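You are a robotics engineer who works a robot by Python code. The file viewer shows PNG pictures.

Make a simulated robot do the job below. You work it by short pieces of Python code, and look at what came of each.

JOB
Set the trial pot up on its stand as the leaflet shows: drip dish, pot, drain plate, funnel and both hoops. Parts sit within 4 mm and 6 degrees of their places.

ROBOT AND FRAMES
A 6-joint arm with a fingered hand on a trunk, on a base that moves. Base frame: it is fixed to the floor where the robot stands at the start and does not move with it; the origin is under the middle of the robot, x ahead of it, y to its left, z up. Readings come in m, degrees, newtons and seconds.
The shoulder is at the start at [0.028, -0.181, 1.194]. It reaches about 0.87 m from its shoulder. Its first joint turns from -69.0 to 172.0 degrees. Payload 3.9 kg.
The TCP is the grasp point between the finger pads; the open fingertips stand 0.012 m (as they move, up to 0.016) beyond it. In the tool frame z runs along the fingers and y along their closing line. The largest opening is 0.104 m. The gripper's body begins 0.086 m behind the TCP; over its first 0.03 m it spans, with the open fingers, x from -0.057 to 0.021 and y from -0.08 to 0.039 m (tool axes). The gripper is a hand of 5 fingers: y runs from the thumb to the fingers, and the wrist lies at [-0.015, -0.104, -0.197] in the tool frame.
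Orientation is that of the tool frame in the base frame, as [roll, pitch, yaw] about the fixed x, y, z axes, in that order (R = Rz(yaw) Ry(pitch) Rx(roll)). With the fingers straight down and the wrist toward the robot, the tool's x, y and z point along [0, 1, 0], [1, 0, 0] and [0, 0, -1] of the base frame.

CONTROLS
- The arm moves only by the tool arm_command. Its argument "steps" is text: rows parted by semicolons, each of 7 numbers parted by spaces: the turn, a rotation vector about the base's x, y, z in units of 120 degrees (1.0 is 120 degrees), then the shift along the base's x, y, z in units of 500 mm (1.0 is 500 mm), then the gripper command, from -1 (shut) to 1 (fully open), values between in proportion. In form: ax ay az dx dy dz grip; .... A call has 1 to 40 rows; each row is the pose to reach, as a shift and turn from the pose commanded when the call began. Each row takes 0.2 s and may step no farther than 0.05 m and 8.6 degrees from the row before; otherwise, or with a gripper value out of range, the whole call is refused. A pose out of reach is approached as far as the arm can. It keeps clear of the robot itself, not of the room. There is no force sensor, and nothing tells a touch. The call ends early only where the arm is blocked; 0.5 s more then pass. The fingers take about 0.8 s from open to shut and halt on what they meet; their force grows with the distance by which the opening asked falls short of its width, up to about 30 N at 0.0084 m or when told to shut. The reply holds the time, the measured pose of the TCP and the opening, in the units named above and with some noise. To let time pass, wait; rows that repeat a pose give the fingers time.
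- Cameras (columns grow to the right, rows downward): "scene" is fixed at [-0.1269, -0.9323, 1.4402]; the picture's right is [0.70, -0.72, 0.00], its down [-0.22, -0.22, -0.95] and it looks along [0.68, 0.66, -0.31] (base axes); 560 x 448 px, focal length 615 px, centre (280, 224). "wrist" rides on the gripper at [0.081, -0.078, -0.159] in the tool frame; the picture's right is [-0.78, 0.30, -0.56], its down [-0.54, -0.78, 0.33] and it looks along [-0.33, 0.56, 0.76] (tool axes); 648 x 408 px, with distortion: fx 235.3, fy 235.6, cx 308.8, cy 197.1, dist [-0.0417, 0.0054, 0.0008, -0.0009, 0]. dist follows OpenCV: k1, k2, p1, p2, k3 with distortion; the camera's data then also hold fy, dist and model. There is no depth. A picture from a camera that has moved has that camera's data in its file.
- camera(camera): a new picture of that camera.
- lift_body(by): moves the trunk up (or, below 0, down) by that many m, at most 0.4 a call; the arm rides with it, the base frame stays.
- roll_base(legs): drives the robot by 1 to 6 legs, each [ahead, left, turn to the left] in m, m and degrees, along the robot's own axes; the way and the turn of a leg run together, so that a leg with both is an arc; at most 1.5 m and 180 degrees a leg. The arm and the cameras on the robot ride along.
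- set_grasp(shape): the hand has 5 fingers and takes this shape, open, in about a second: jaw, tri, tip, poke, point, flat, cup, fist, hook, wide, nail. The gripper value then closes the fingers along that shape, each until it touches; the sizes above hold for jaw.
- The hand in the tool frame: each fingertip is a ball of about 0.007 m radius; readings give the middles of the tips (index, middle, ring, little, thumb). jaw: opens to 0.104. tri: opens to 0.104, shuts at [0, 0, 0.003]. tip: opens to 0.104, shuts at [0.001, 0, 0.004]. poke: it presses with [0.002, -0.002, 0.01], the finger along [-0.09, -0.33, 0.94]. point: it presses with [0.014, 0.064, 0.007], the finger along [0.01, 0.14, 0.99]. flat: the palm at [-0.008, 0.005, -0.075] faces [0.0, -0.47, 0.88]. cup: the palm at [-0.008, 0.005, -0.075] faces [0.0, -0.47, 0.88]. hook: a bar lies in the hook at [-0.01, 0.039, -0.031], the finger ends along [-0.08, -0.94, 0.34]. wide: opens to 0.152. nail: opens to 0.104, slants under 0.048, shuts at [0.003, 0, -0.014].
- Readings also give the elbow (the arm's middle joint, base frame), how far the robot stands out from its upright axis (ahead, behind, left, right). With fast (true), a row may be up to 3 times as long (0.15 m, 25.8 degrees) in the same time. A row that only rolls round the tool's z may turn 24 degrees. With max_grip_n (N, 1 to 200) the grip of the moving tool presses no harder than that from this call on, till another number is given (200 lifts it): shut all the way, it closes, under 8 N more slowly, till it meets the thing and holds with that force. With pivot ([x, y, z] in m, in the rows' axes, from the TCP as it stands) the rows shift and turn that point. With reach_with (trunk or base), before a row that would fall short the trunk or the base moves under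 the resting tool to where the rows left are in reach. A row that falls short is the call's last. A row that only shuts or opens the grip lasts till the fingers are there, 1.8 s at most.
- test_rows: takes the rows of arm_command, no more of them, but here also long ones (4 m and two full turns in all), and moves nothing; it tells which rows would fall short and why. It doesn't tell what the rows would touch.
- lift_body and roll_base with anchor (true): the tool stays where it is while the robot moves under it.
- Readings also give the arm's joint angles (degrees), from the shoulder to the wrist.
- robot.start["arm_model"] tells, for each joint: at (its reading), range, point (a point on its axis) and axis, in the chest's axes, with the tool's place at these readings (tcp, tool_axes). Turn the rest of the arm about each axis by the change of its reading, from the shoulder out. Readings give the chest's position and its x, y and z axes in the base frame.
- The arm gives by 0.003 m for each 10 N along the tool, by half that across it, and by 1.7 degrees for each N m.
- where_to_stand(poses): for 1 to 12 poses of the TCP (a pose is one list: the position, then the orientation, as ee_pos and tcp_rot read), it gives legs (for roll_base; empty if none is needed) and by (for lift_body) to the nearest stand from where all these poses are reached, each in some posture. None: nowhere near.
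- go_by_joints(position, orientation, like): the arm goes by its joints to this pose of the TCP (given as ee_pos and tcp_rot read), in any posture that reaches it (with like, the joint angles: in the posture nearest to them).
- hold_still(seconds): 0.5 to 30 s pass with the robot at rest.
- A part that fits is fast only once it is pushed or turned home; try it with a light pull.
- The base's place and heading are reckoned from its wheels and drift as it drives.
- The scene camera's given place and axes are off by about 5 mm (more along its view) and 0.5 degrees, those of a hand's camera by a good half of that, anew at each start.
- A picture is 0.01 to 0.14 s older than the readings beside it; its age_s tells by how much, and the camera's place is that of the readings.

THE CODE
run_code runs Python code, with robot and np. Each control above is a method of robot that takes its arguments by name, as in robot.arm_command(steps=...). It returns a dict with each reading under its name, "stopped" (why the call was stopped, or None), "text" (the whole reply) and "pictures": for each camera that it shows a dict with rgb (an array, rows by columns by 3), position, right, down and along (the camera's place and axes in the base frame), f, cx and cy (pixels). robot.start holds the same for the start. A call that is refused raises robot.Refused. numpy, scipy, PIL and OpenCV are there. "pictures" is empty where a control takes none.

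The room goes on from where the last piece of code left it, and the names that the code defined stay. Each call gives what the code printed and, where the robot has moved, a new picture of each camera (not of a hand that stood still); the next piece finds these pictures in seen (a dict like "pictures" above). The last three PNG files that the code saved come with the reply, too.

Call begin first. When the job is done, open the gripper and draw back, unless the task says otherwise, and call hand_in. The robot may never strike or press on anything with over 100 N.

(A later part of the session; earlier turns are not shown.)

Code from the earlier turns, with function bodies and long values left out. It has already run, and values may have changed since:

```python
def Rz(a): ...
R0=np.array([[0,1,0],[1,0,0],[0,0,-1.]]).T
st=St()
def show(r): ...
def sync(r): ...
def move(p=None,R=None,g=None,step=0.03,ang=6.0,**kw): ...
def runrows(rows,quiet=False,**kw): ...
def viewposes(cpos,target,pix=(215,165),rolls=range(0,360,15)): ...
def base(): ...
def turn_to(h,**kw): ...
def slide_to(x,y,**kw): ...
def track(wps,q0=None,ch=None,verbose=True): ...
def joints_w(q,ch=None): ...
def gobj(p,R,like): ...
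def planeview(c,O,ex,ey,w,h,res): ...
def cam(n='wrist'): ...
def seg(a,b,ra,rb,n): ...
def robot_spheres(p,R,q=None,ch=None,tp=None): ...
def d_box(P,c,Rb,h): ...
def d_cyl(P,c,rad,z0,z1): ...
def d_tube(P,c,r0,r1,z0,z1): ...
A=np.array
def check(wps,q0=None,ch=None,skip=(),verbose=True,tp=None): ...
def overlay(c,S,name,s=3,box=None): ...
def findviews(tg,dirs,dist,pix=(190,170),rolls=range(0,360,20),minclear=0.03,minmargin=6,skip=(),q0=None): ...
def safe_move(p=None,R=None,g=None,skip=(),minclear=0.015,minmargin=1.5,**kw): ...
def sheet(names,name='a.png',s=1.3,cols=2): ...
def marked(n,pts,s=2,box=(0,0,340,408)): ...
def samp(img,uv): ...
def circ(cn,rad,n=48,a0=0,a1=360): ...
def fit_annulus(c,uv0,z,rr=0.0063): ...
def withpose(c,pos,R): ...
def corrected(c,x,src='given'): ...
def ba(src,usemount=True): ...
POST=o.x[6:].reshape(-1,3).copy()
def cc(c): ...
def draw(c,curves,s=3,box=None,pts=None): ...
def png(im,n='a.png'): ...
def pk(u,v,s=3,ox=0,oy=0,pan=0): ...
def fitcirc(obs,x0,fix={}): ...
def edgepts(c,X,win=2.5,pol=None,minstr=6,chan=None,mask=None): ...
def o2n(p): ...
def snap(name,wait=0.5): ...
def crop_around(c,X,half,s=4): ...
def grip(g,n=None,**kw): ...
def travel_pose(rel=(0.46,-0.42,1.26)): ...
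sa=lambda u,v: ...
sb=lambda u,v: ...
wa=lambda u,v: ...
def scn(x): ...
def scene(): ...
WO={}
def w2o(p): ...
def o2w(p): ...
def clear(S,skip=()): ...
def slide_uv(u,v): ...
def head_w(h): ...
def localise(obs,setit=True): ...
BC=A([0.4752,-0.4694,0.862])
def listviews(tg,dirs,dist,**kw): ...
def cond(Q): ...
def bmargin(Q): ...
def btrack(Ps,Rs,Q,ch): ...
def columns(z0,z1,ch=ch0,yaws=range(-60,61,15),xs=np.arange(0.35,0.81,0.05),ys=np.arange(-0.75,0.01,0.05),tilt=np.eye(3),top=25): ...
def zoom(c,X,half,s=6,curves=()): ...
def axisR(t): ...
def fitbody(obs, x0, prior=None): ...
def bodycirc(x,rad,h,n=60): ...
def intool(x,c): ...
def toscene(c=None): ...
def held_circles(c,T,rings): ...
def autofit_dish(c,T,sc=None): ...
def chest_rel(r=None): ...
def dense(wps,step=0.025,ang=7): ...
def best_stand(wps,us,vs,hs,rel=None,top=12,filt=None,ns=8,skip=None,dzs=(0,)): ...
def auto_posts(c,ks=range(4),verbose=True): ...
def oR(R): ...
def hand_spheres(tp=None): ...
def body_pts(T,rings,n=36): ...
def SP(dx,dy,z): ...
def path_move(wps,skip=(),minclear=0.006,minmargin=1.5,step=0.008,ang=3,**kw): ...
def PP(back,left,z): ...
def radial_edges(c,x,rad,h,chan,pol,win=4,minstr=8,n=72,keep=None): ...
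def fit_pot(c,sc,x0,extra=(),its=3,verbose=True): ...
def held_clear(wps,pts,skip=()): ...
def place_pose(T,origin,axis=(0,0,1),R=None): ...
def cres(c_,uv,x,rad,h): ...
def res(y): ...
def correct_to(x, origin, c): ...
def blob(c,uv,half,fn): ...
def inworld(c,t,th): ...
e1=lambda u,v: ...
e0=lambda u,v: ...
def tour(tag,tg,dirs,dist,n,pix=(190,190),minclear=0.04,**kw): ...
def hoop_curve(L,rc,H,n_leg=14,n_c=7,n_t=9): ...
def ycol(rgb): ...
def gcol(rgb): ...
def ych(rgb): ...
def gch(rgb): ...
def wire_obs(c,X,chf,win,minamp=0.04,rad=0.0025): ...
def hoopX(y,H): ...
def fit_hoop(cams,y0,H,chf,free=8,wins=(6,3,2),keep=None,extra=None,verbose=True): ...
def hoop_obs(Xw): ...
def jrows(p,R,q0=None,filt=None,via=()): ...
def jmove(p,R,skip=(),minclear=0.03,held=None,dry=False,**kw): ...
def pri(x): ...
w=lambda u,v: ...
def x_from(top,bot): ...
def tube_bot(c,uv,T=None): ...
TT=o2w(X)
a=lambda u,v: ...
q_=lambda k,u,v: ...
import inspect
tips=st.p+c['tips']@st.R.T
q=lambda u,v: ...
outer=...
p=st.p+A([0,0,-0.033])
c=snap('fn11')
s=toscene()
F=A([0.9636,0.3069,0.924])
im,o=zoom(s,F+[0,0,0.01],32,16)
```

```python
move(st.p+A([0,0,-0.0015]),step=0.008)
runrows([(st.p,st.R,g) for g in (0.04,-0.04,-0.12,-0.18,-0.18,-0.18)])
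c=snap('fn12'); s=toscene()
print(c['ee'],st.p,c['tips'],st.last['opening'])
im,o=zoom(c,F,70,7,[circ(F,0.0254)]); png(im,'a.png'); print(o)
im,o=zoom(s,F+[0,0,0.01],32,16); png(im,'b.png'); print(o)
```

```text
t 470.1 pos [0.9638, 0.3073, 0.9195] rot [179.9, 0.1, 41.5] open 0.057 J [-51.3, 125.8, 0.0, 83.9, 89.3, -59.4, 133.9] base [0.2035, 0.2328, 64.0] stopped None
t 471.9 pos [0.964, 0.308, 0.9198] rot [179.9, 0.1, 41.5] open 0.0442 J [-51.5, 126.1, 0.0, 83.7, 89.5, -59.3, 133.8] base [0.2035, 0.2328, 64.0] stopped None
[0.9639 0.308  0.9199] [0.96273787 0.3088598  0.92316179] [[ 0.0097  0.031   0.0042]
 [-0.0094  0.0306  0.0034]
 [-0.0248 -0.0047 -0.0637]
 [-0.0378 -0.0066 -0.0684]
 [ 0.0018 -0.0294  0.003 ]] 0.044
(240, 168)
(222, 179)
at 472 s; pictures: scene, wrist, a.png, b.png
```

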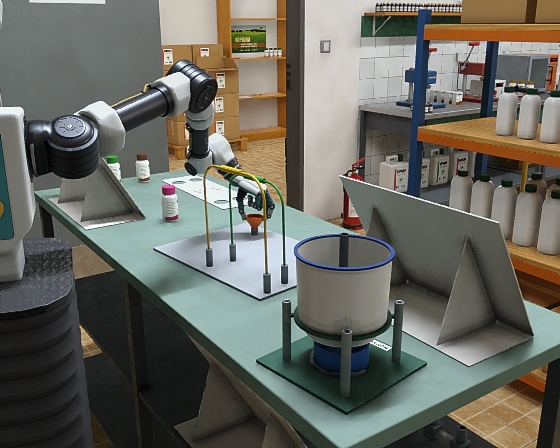

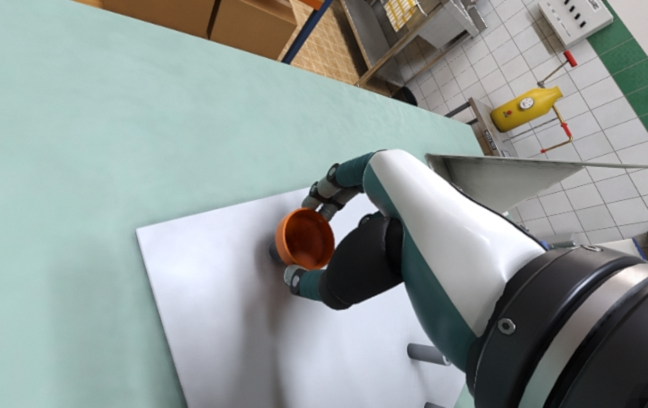

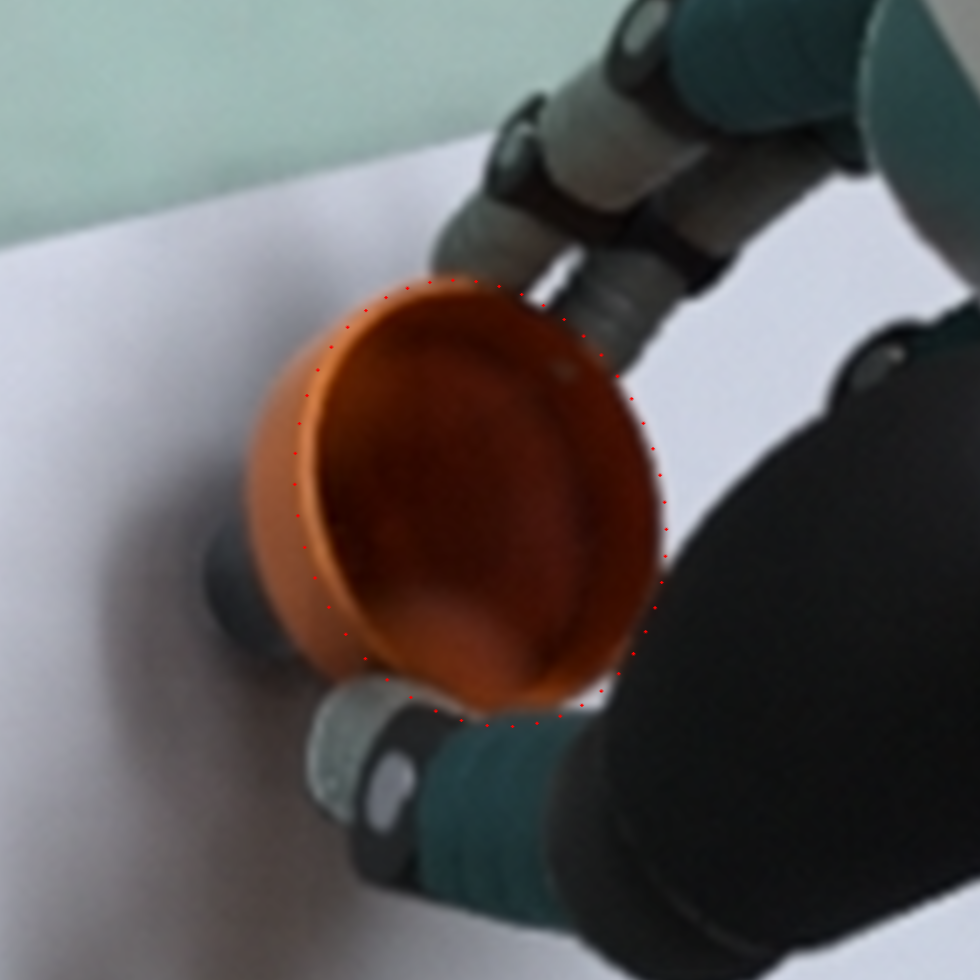

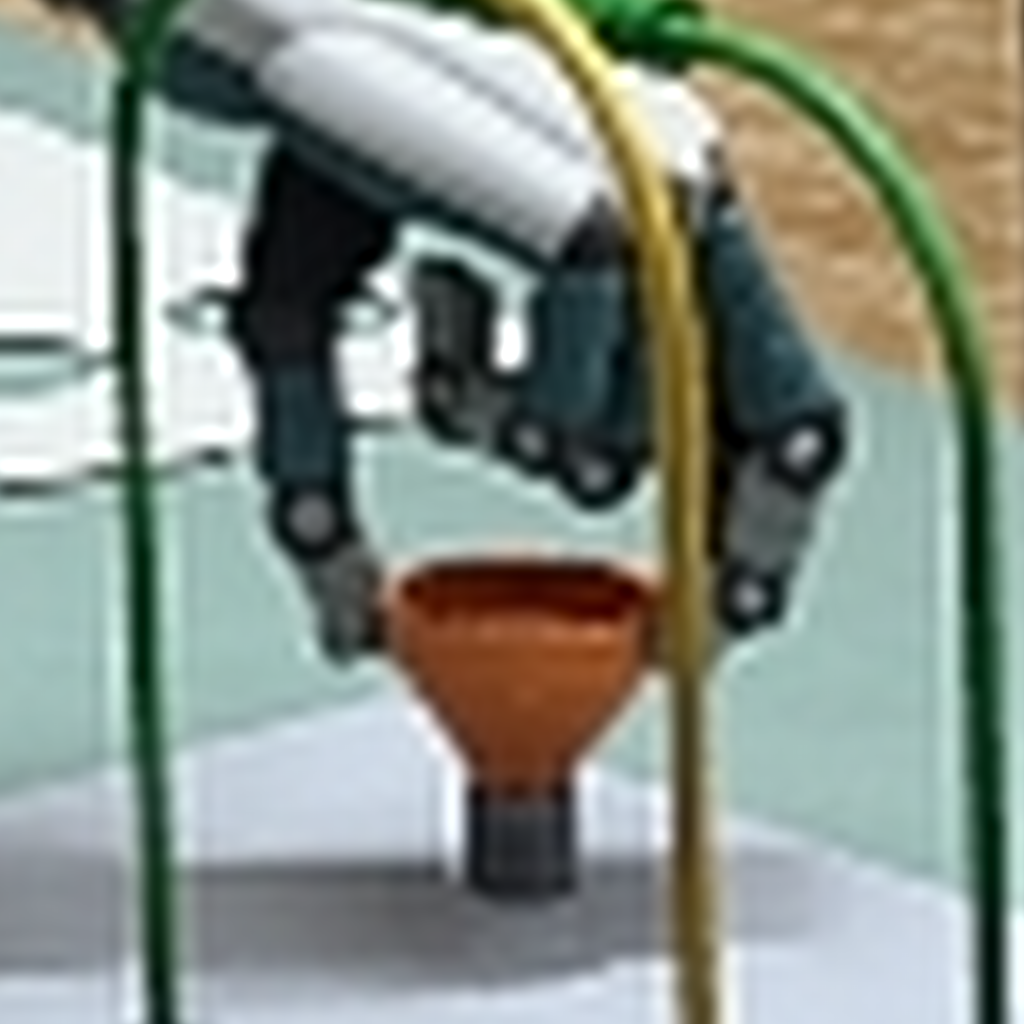

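```python
move(st.p+A([0,0,0.045]),step=0.005)
c=snap('fn13'); s=toscene()
print(c['ee'],st.p,c['tips'],st.last['opening'])
F2=F+[0,0,0.045]
im,o=zoom(c,F2,70,7,[circ(F2,0.0254)]); png(im,'a.png'); print(o)
im,o=zoom(s,F+[0,0,0.02],32,16); png(im,'b.png'); print(o)
```

```text
t 474.6 pos [0.9647, 0.3088, 0.965] rot [179.9, 0.1, 41.5] open 0.0434 J [-42.8, 123.6, 0.0, 86.1, 87.9, -66.1, 130.7] base [0.2035, 0.2328, 64.0] stopped None
[0.9647 0.309  0.965 ] [0.96273787 0.3088598  0.96816179] [[ 0.0079  0.0307  0.0042]
 [-0.0094  0.0306  0.0034]
 [-0.0251 -0.006  -0.0635]
 [-0.0359 -0.0057 -0.0691]
 [ 0.0002 -0.0286  0.0026]] 0.0454
(240, 168)
(222, 176)
at 475 s; pictures: scene, wrist, a.png, b.png
```

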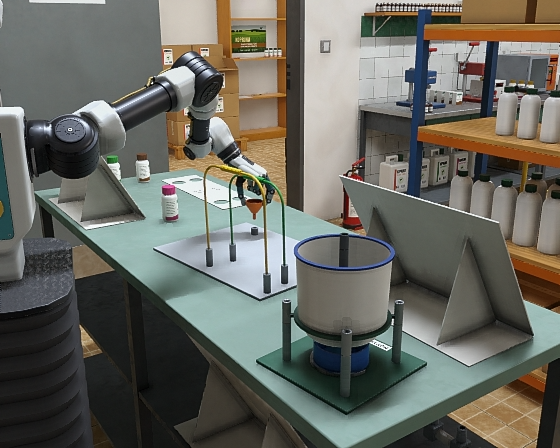

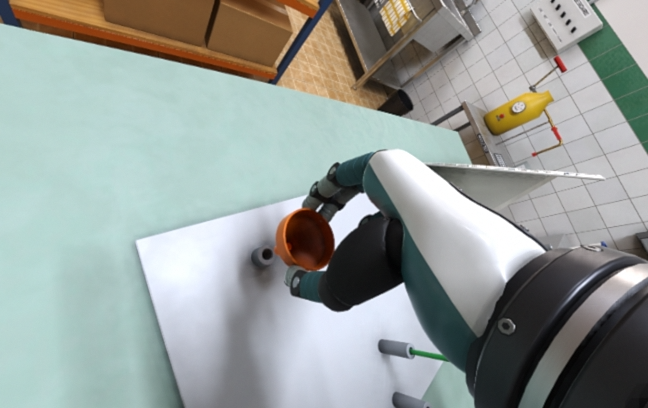

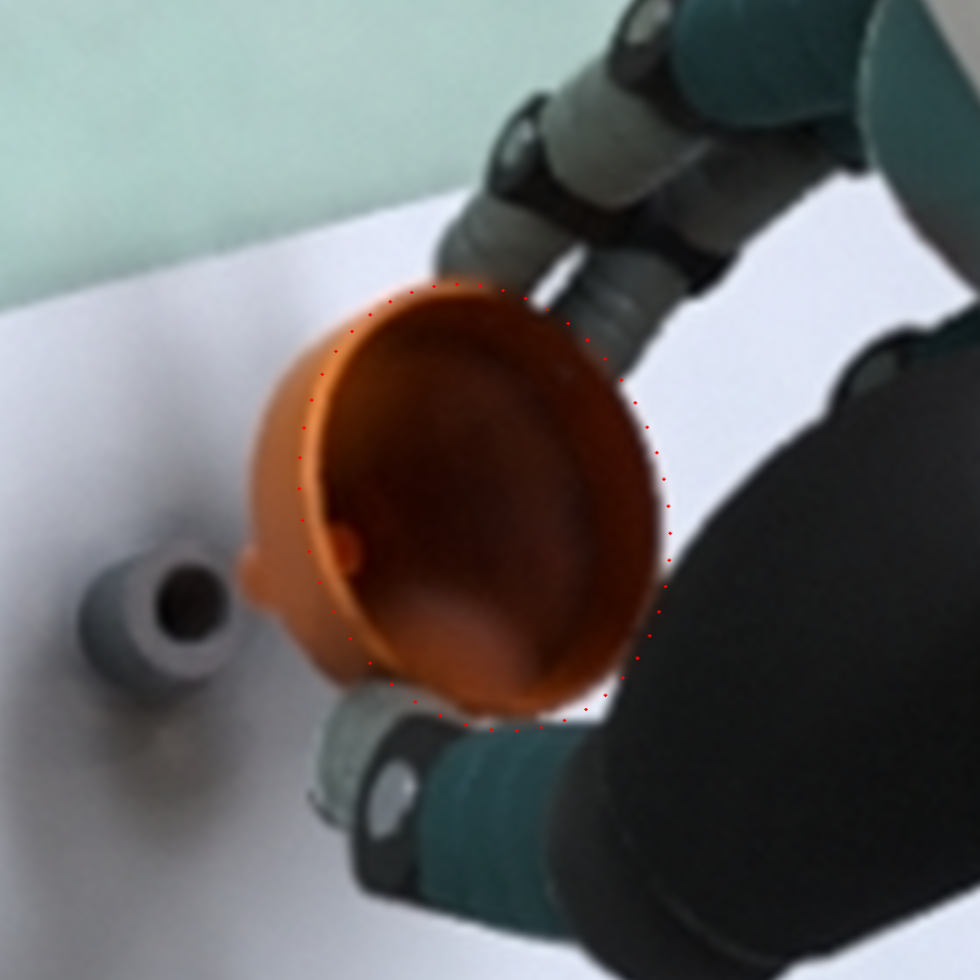

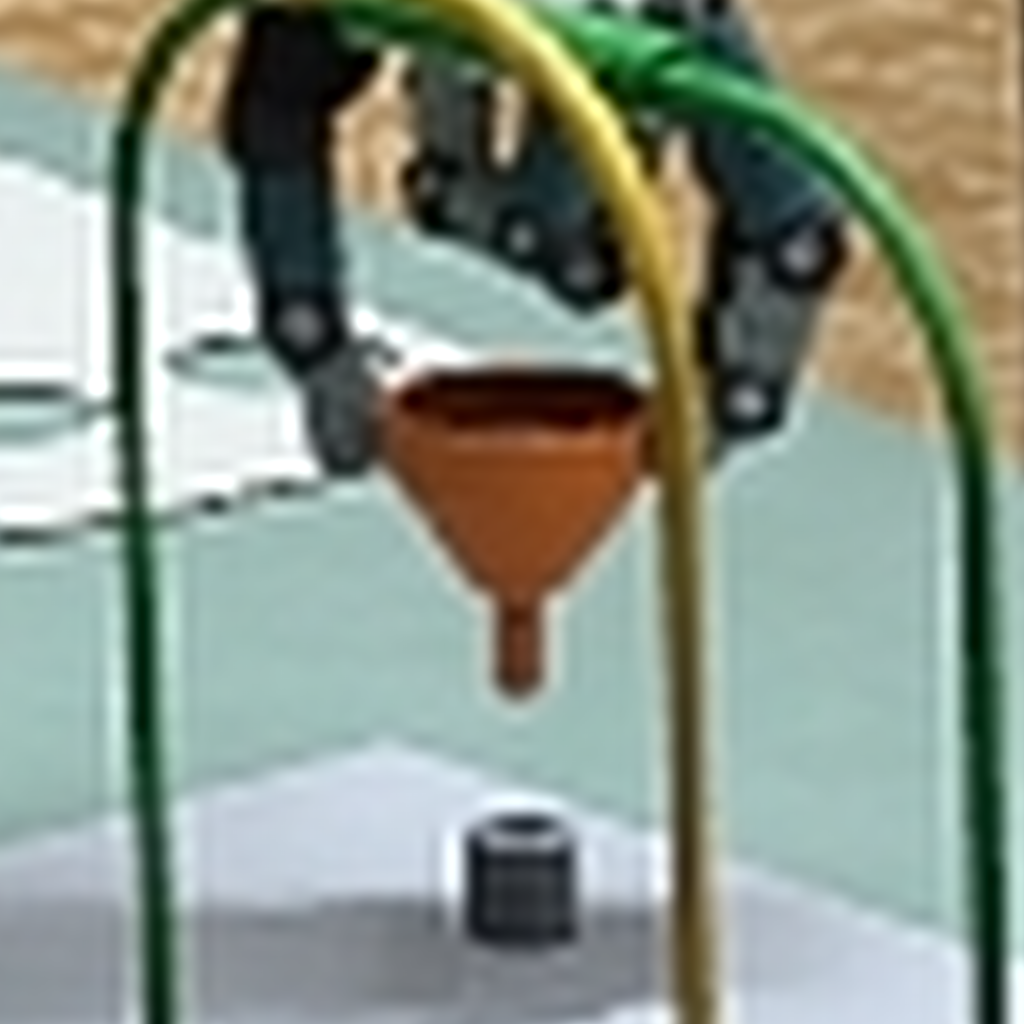

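```python
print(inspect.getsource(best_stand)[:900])
WO.pop('funnel')
safe_move(st.p+A([0,0,0.06]),step=0.015,minclear=0.0)
r=robot.lift_body(by=0.09); sync(r); show(r)
print(r['trunk travel left (down, up)'])
```

```text
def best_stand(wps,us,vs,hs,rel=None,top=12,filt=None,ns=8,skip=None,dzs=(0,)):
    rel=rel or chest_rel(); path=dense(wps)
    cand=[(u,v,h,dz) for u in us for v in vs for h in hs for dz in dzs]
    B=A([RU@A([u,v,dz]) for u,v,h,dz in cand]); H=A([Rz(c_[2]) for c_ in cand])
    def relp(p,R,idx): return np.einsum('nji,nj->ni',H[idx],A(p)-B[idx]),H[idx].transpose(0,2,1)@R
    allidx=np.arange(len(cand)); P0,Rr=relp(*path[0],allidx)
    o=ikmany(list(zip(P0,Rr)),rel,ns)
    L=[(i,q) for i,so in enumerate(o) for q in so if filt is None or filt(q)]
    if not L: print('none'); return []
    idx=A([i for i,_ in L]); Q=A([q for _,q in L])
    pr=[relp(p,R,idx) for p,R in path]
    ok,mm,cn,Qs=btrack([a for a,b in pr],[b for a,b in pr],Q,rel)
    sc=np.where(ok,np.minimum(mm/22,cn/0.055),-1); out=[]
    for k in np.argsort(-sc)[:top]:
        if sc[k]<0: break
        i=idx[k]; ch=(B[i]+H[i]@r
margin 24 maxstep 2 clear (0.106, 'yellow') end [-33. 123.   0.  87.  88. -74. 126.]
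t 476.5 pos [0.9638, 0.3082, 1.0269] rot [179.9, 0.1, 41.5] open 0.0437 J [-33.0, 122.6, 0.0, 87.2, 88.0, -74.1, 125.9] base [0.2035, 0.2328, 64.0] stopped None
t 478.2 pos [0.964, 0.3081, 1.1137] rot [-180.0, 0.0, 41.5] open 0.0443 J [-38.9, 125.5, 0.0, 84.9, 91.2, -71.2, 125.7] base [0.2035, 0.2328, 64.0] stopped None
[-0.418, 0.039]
at 478 s; pictures: scene, wrist
```

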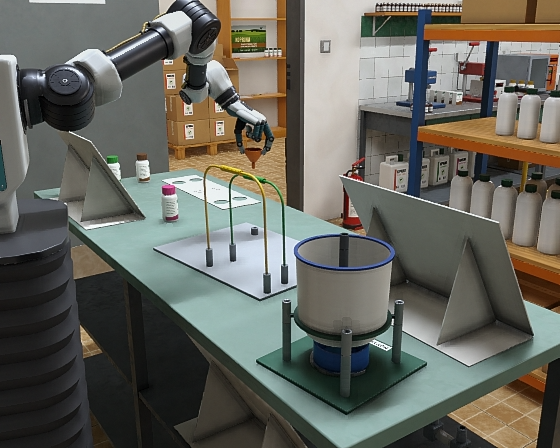

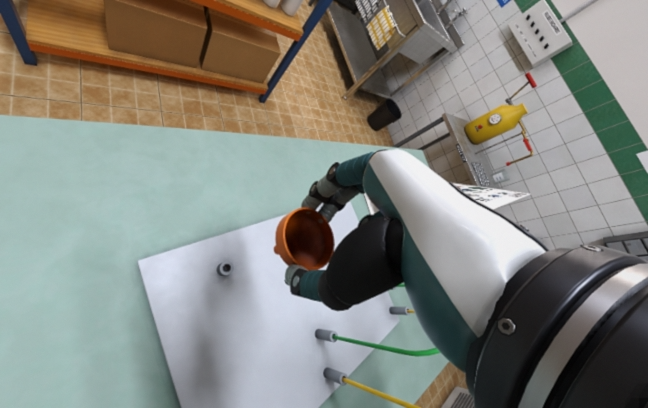

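```python
fl=lambda q:q[1]>80 and q[4]>0
for h in (-10,-20,-30):
    print('hd',h)
    R=Rz(h)@R0
    best_stand([(TT+[0,0,0.21],R),(TT+[0,0,0.03],R)],[0.04,0.08,0.12,0.16,0.2],[-0.1,0,0.1,0.2,0.29],[-10,0,10,20,30],filt=fl,skip=('tube','pot'),top=5)
```

```text
hd -10
[ 0.04  0.   20.    0.  ] m17 c0.057 [ -4 130   0 101 101 -52  51] [-14 106   0 110  63 -52  70] (0.155, 'posts')
[ 0.08  0.1  10.    0.  ] m16 c0.057 [ -5 131   0  99 109 -47  37] [-15 107   0 109  68 -45  58] (0.155, 'posts')
[0.12 0.29 0.   0.  ] m16 c0.037 [-15 131   0  73 135 -49  -3] [-21 112   0  89 102 -33  16] (0.155, 'posts')
[0.2 0.1 0.  0. ] m12 c0.033 [  5 135   0 119 106 -45  45] [ -6  97   0 129  59 -59  61] (0.155, 'posts')
[  0.2    0.29 -10.     0.  ] m10 c0.041 [-12 137   0  86 139 -44  -4] [-21 117   0 102  97 -29  23] (0.155, 'posts')
hd -20
[ 0.04  0.2  10.    0.  ] m18 c0.057 [-14 129   0  79 114 -50  29] [-21 110   0  92  79 -39  51] (0.154, 'posts')
[0.12 0.29 0.   0.  ] m17 c0.050 [-12 130   0  79 121 -48  16] [-19 109   0  93  85 -37  38] (0.154, 'posts')
[ 0.04 -0.1  30.    0.  ] m17 c0.053 [ -1 130   0 107  91 -65  76] [-13 104   0 116  58 -68  91] (0.154, 'posts')
[ 0.04  0.29 10.    0.  ] m20 c0.036 [-19 127   0  59 126 -53   8] [-21 108   0  77  95 -38  27] (0.154, 'posts')
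[ 0.08  0.1  10.    0.  ] m14 c0.068 [ -6 133   0 101 102 -50  52] [-18 111   0 111  64 -48  74] (0.154, 'posts')
hd -30
[ 0.04  0.29 10.    0.  ] m21 c0.045 [-17 126   0  65 114 -54  25] [-21 107   0  80  83 -42  46] (0.154, 'posts')
[0.16 0.2  0.   0.  ] m18 c0.043 [  0 129   0 106  97 -55  55] [-10 100   0 115  60 -59  70] (0.154, 'posts')
[0.12 0.29 0.   0.  ] m17 c0.060 [-12 130   0  83 111 -50  33] [-20 110   0  95  76 -41  55] (0.154, 'posts')
[ 0.04  0.2  10.    0.  ] m17 c0.065 [-14 130   0  81 107 -52  44] [-23 112   0  93  74 -43  66] (0.154, 'posts')
[ 0.08 -0.1  30.    0.  ] m16 c0.046 [  3 131   0 115  91 -73  91] [-10 102   0 125  56 -81 104] (0.154, 'posts')
at 478 s; pictures: none, as the robot has not moved
```

```python
b=base(); Hh=Rz(b[2])
pc=np.r_[b[:2],0]+Hh@A([0.47,-0.53,1.335]); Rc_=Hh@Rz(-45)@R0
pm=A([st.p[0],st.p[1],1.25])
path_move([(pm,st.R),(pc,Rc_)],minclear=0.03,step=0.025,ang=5)
r=slide_uv(0.08,0.1); show(r)
r=head_w(10); show(r)
```

```text
margin 13 maxstep 4 clear (0.185, 'green') end [ -8. 134.   0.  96. 100. -57.  63.]
t 482.7 pos [0.8865, 0.4226, 1.3383] rot [179.9, -0.2, 109.2] open 0.0438 J [-7.6, 134.8, 0.0, 95.6, 100.9, -56.7, 62.6] base [0.2035, 0.2328, 64.0] stopped None
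t 485.1 pos [0.7275, 0.2483, 1.3364] rot [-179.9, 0.2, 109.1] open 0.043 J [-7.9, 135.2, 0.0, 95.4, 101.2, -56.8, 62.5] base [0.0413, 0.0547, 64.4] stopped None
t 485.1 pos [0.7275, 0.2483, 1.3364] rot [-179.9, 0.2, 109.1] open 0.043 J [-7.9, 135.2, 0.0, 95.4, 101.2, -56.8, 62.5] base [0.0413, 0.0547, 64.4] stopped None
t 488.6 pos [0.6168, -0.3683, 1.3381] rot [-179.9, 0.2, 57.0] open 0.0435 J [-8.0, 135.3, 0.0, 95.3, 101.4, -56.8, 62.4] base [0.0392, 0.0516, 12.5] stopped None
t 488.6 pos [0.6168, -0.3683, 1.3381] rot [-179.9, 0.2, 57.0] open 0.0435 J [-8.0, 135.3, 0.0, 95.3, 101.4, -56.8, 62.4] base [0.0392, 0.0516, 12.5] stopped None
at 489 s; pictures: scene, wrist
```

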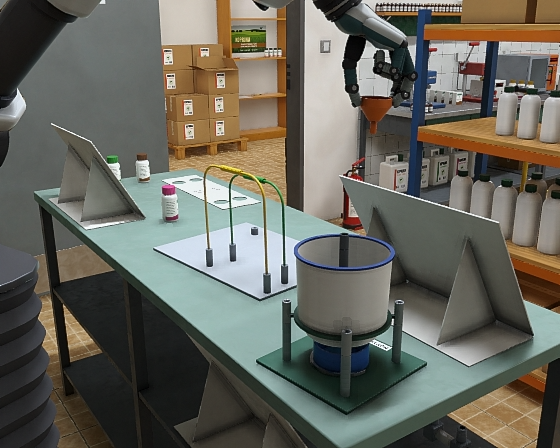

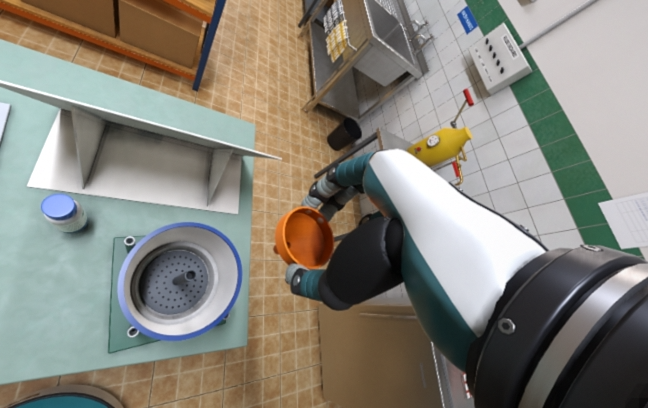

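```python
c=snap('fp0')
cur=[w2o(circ(POST[k],0.0064,12)) for k in range(4)]+[w2o(circ(TT,0.007,12)),w2o(circ([0.6532,-0.3202,1.082],0.0855))]
png(draw(c,cur,5,(20,170,340,380)),'a.png')
```

```text
at 489 s; pictures: scene, wrist, a.png
```

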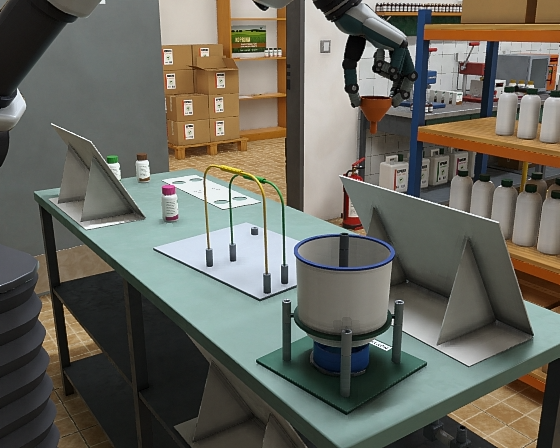

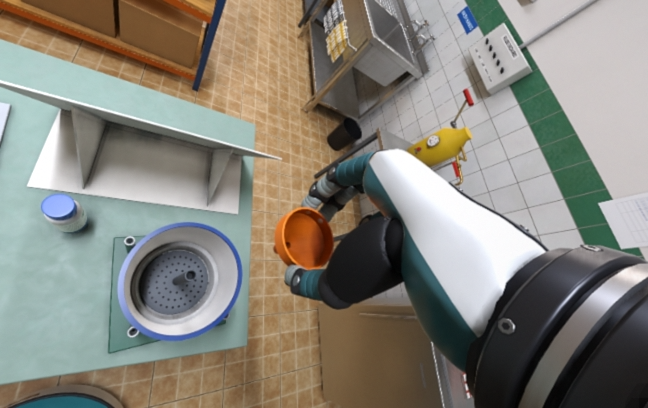

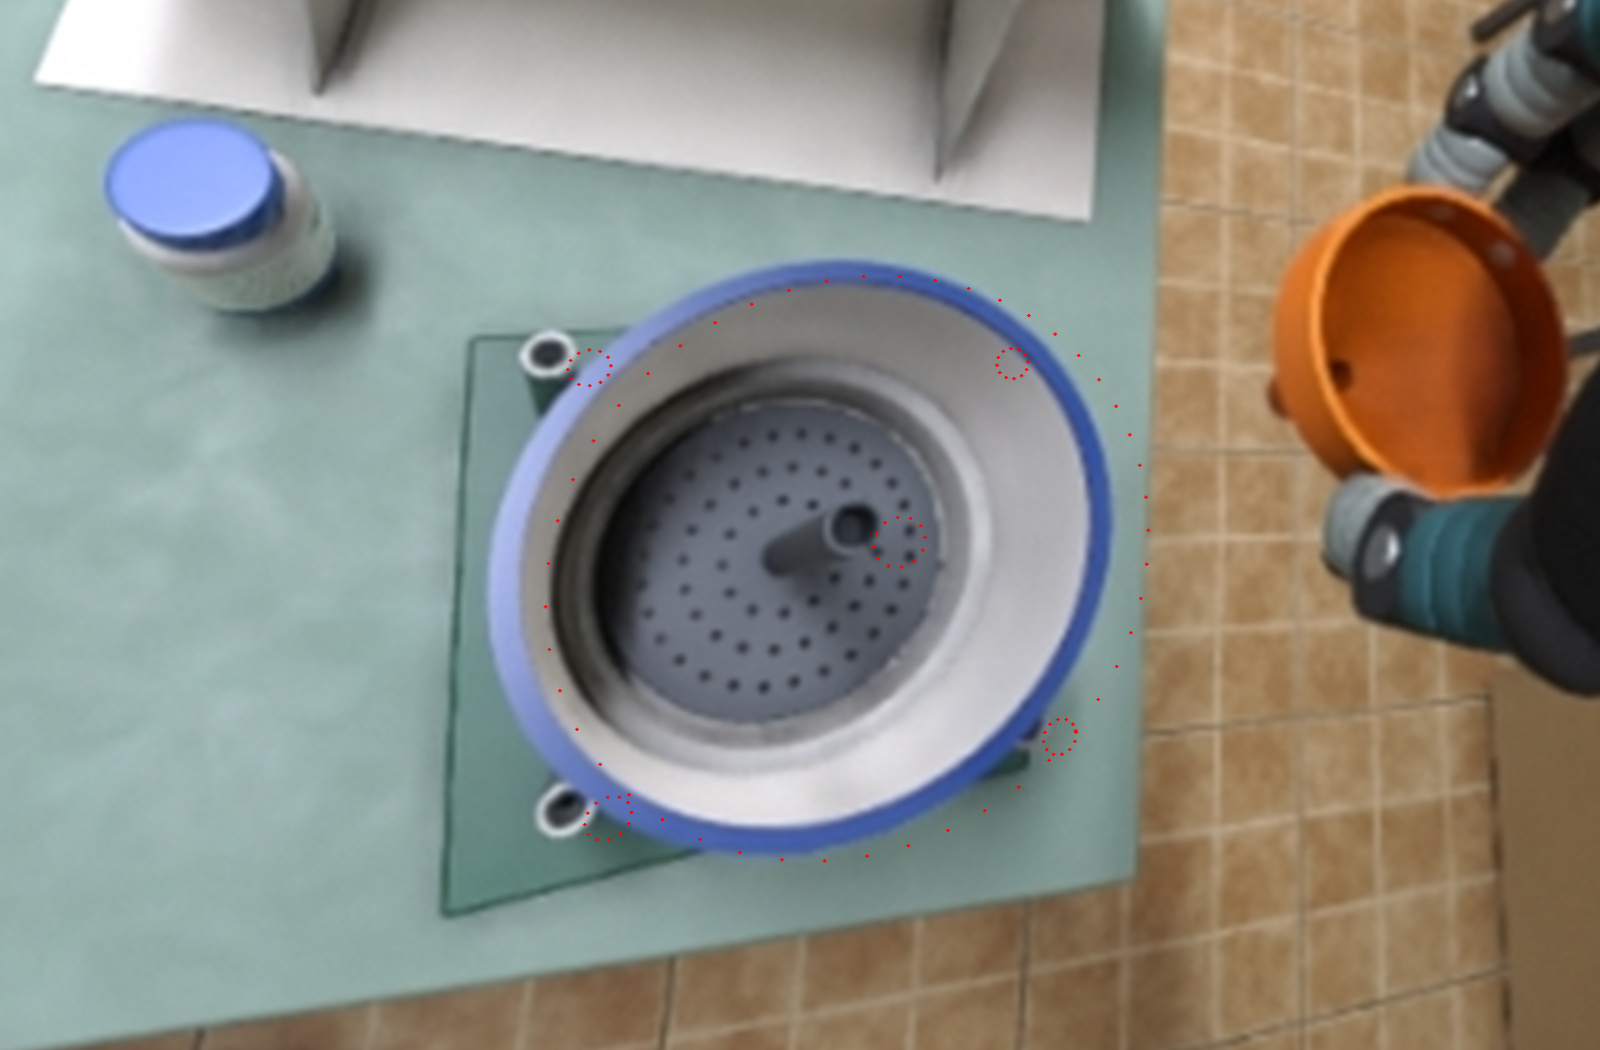

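```python
q=lambda u,v:pk(u,v,5,20,170)
localise([(c,POST[2],q(548,353)),(c,POST[3],q(565,809)),(c,TT,q(852,525)),(c,BC,q(1136,878))])
Rp=oR(Rz(-15)@R0)
tt=w2o(TT)
safe_move(tt+A([0,0,0.10]),Rp,step=0.02,ang=4)
c=snap('fp1'); s=toscene()
cur=[w2o(circ(POST[k],0.0064,12)) for k in range(4)]+[w2o(circ(TT,0.007,12)),w2o(circ([0.6532,-0.3202,1.082],0.0855))]
png(draw(c,cur,5,(100,150,400,390)),'a.png')
im,o=zoom(s,tt+[0,0,0.05],64,8,cur); png(im,'b.png'); print(o)
```

```text
odo [-0.0483 -0.0181  0.    ] 1.7 res [-0.2 -0.  -0.1 -0.   0.4  0.2 -0.3 -0.2  0. ]
margin 14 maxstep 2 clear (0.091, 'tube') end [-10. 117.   0. 110.  78. -49.  62.]
t 491.4 pos [0.6113, -0.3176, 1.2077] rot [-179.9, -0.5, 76.5] open 0.043 J [-9.1, 116.5, 0.0, 111.0, 77.5, -49.4, 63.1] base [0.0392, 0.0516, 12.5] stopped None
(280, 140)
at 492 s; pictures: scene, wrist, a.png, b.png
```

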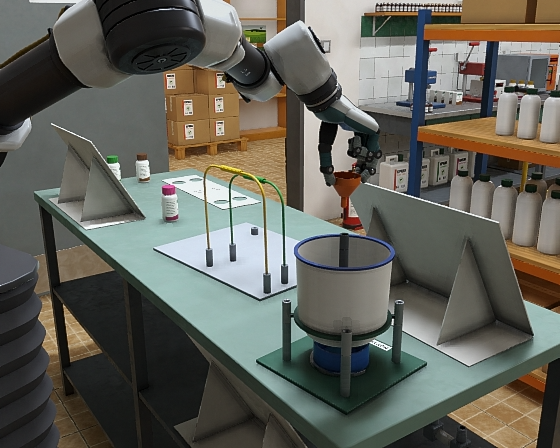

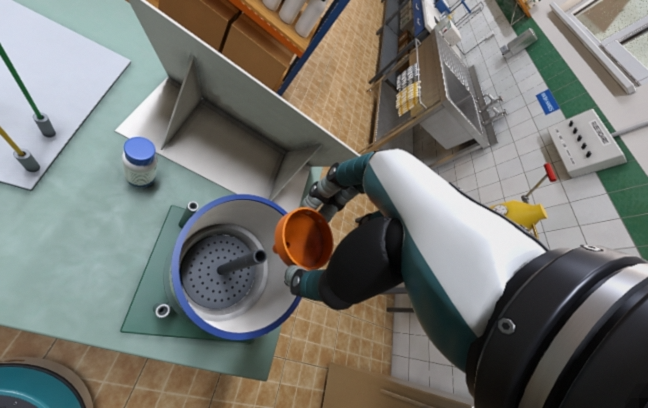

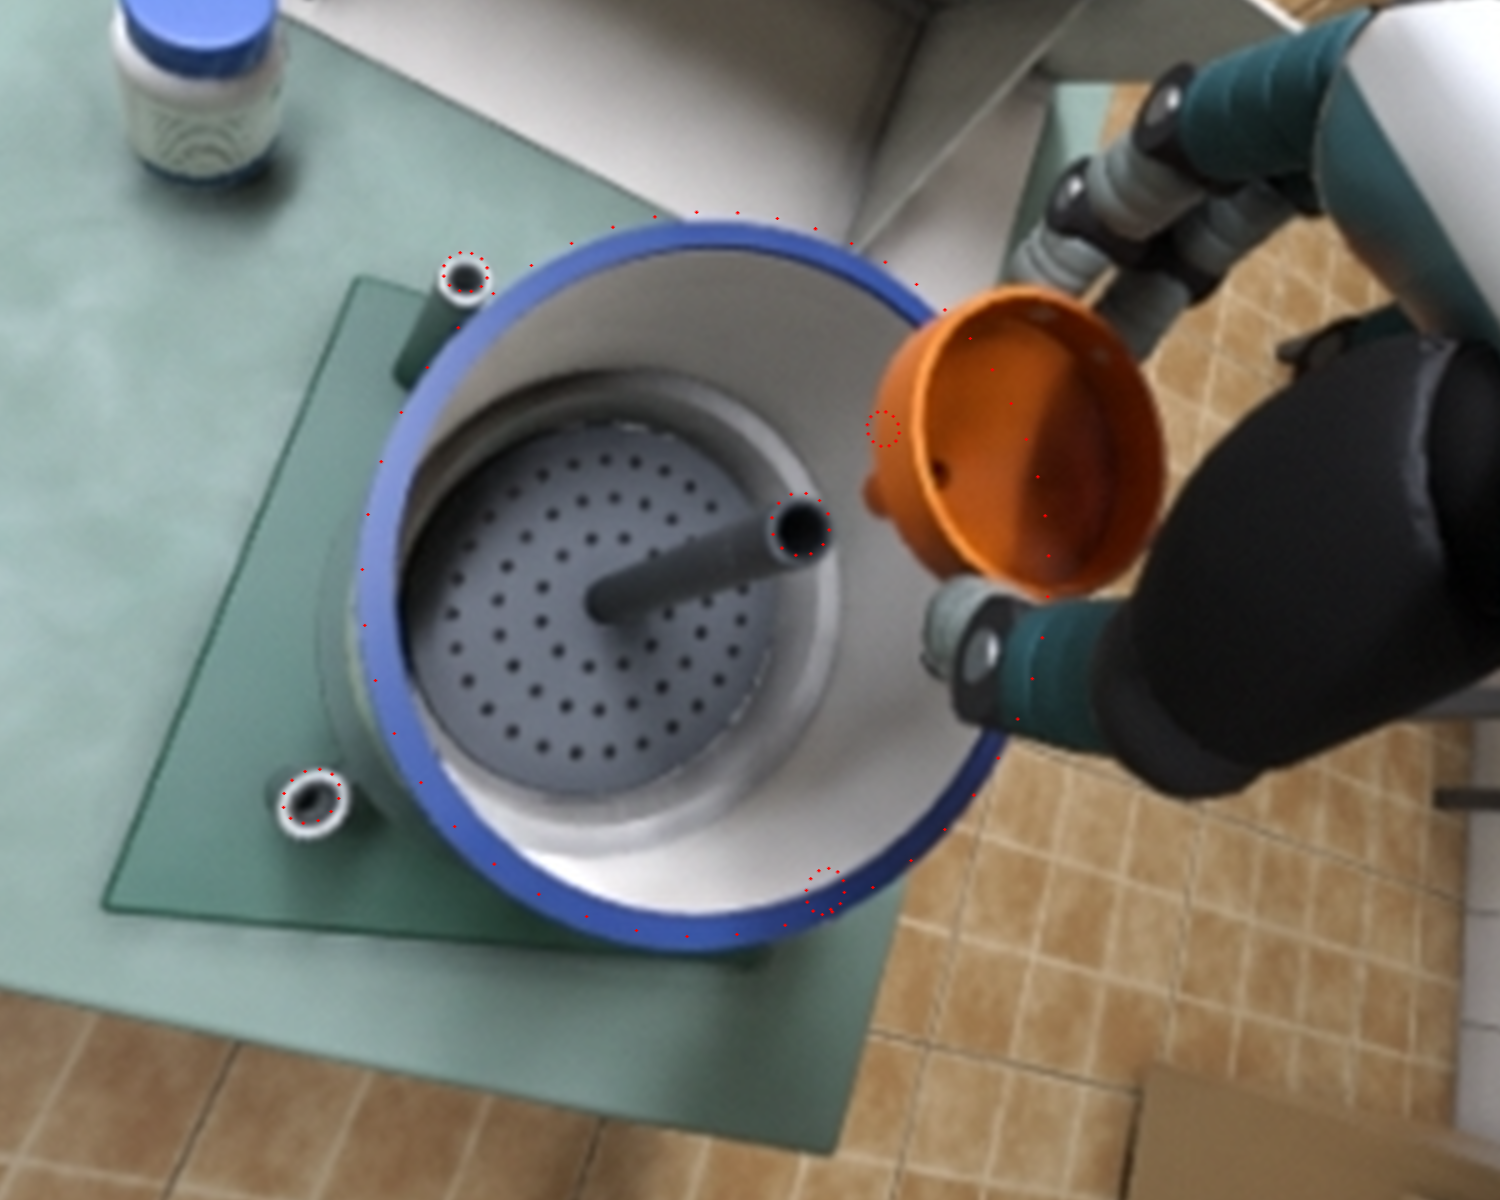

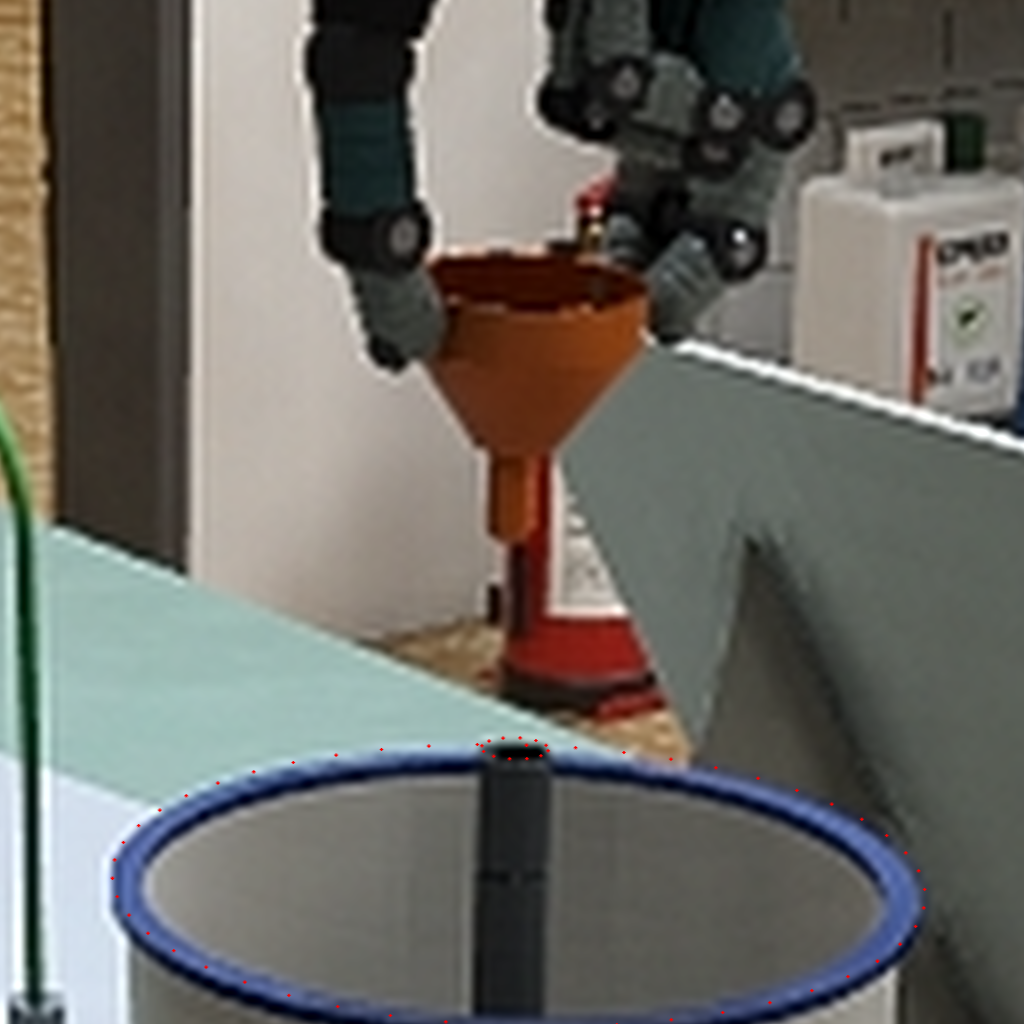

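```python
q=lambda u,v:pk(u,v,5,100,150)
localise([(c,POST[2],q(465,279)),(c,POST[3],q(314,803)),(c,TT,q(801,529)),(c,BC,q(835,1154))])
s=toscene(); tt=w2o(TT); print(tt)
png(draw(c,[],14,(245,195,345,280)),'a.png')
png(draw(s,[],16,(315,160,375,245)),'b.png')
```

```text
odo [-0.0503 -0.0196 -0.    ] 1.76 res [ 0.1 -0.3 -0.3  0.   0.2  0.5 -0.1 -0.5 -0. ]
[ 0.61190501 -0.31895451  1.11024582]
at 492 s; pictures: a.png, b.png
```

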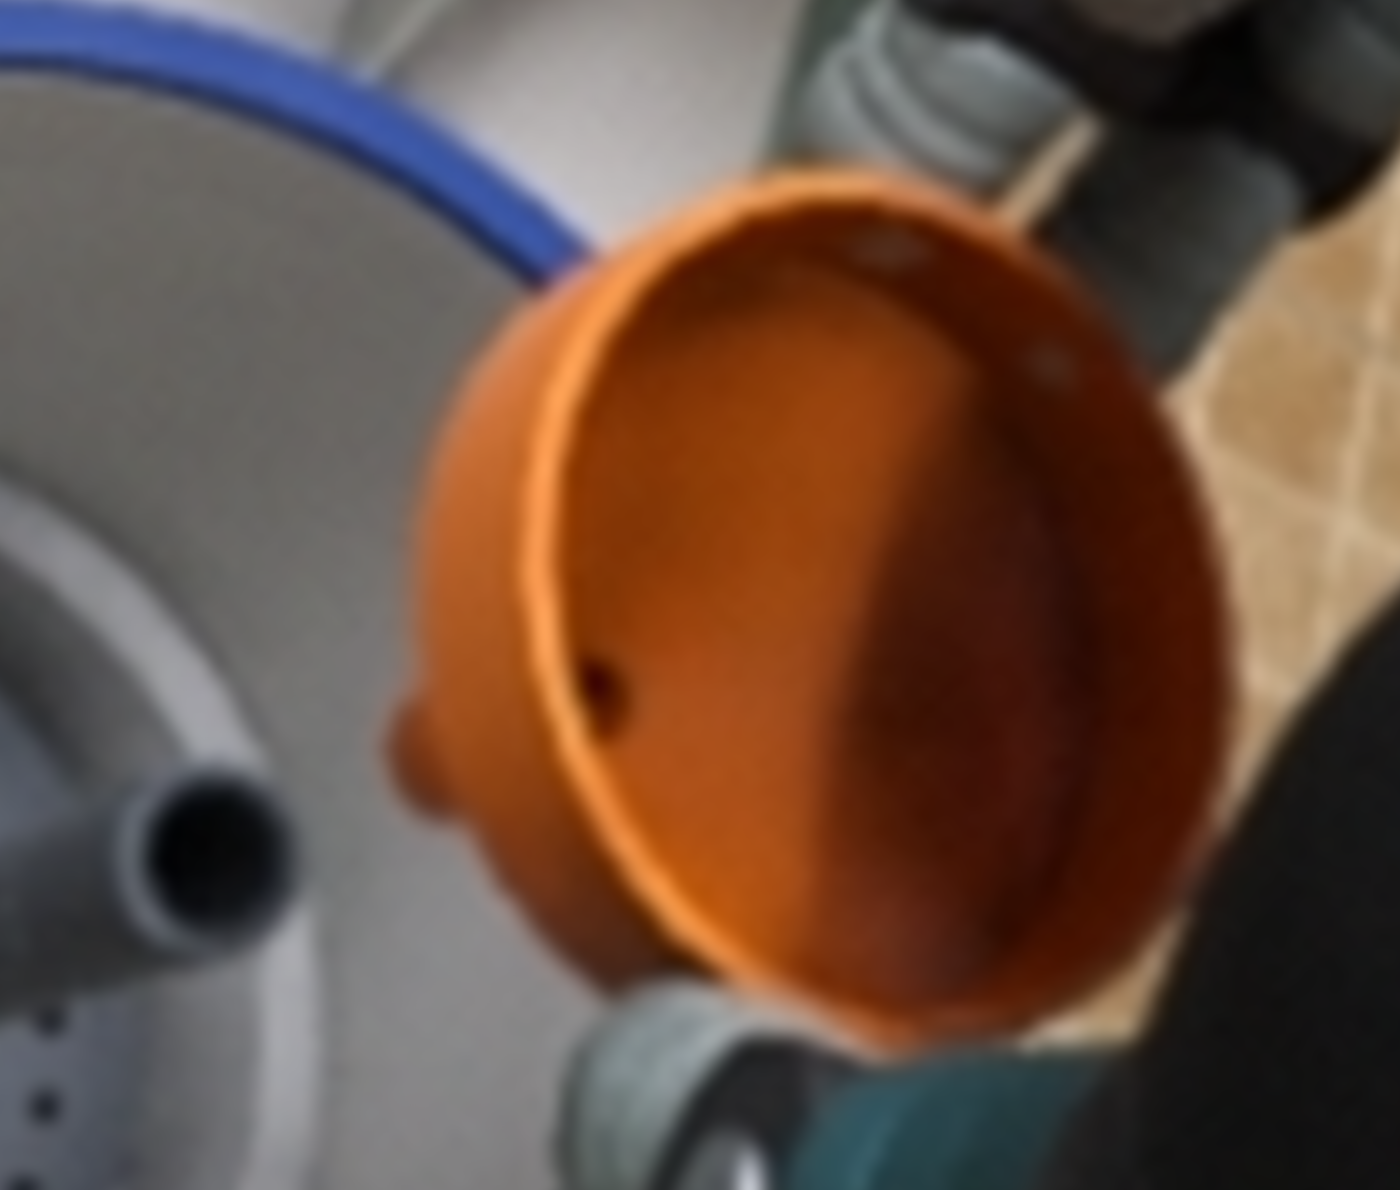

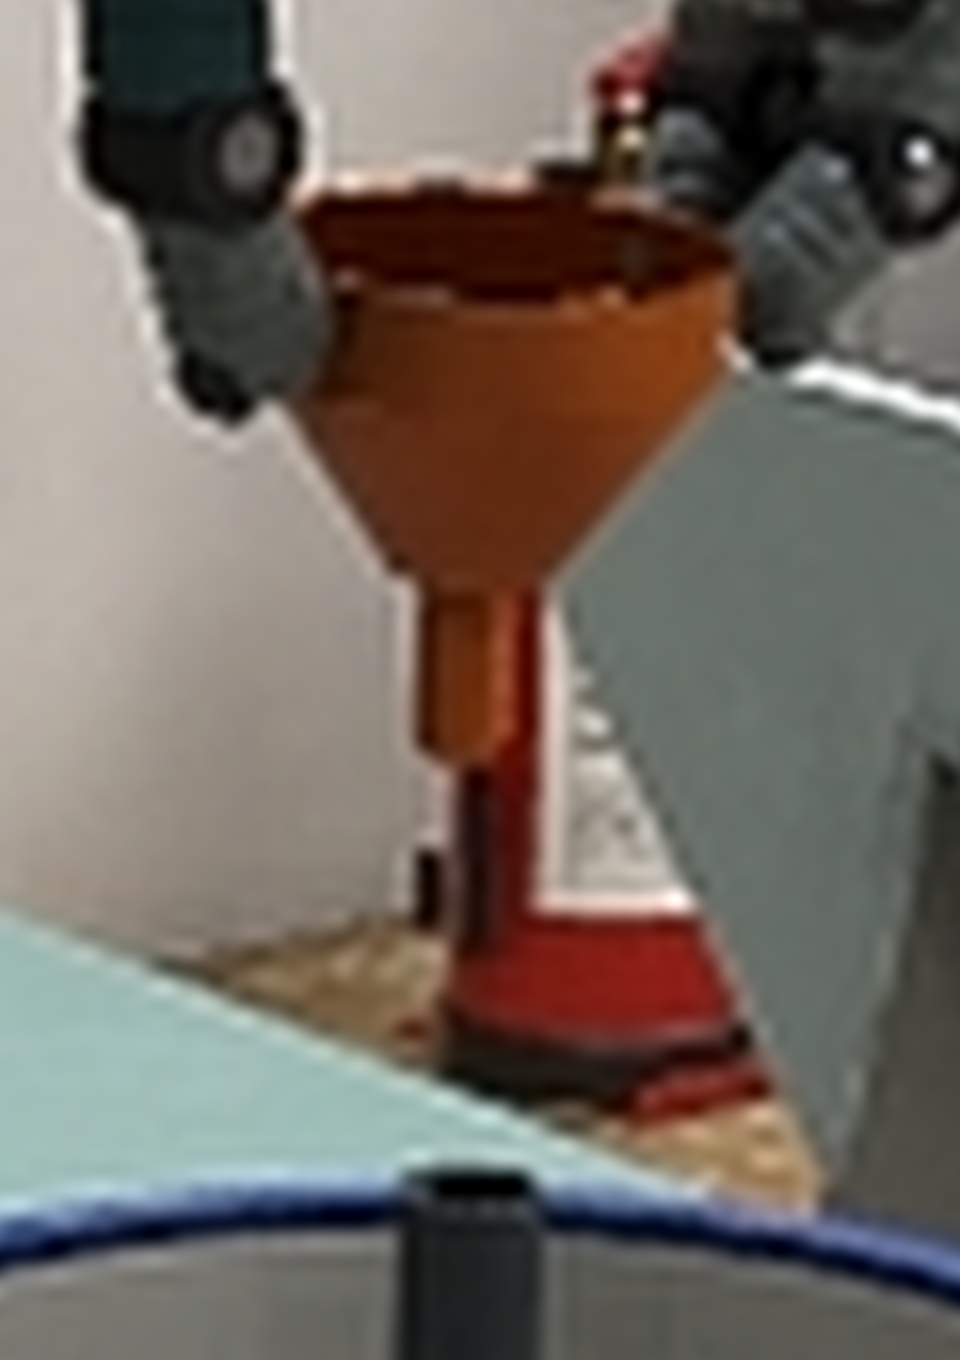

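```python
qa=lambda u,v:pk(u,v,14,245,195); qb=lambda u,v:pk(u,v,16,315,160)
RR,HC,HT,RS=0.025,0.0115,0.0547,0.0048
obsW=[(c,qa(*p),RR,0) for p in [(830,170),(950,183),(1080,290),(1170,410),(1222,560),(1235,690),(1212,840),(1130,960),(1030,1035),(522,580),(540,400),(620,272),(555,745),(640,900)]]
obsW+=[(c,qa(*p),RR,-HC) for p in [(415,580),(440,430),(530,300),(480,850),(570,970)]]
obsW+=[(c,qa(*p),RS,-HT) for p in [(385,745),(405,705),(410,795),(440,815)]]
obsS=[(s,qb(*p),RR,0) for p in [(480,185),(350,190),(650,207),(740,265),(520,305),(380,292),(660,298)]]+[(s,qb(*p),RS,-HT) for p in [(420,747),(515,755),(467,765)]]
x0=np.r_[st.p,0,0]
for ob in (obsW,obsW+obsS):
    x,e=fitbody(ob,x0); tip=x[:3]+axisR(x[3:])@A([0,0,-HT]); print(x[:3].round(4),np.degrees(x[3:]).round(1),'tip-tt',(tip-tt).round(4),e.round(1))
cur=[bodycirc(x,RR,0),bodycirc(x,RR,-HC),bodycirc(x,RS,-HT,16),bodycirc(x,RS,-0.037,16),circ(tt,0.0059,16),circ(tt,0.0078,16)]
png(draw(c,cur,14,(245,195,345,280)),'a.png')
png(draw(s,cur,16,(315,160,375,245)),'b.png')
```

```text
[ 0.6124 -0.318   1.2114] [ 1.7 -0.2] tip-tt [0.0007 0.0026 0.0465] [ 0.1  0.9 -0.3 -0.2 -0.4 -0.2  0.3 -0.1  0.3 -0.3  0.  -0.4 -0.2  0.
  0.   0.5  0.3  0.   0.2  0.1 -0.5 -0.3 -0. ]
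[ 0.6127 -0.3183  1.2107] [ 1.6 -0. ] tip-tt [0.0008 0.0022 0.0458] [ 0.2  1.  -0.1 -0.1 -0.2 -0.1  0.4  0.   0.5 -0.3  0.1 -0.4 -0.1  0.1
  0.1  0.5  0.4  0.1  0.3  0.1 -0.4 -0.3 -0.1 -0.2 -0.1 -0.3  0.3 -0.
 -0.1  0.2  0.2 -0.  -0.1]
at 492 s; pictures: a.png, b.png
```

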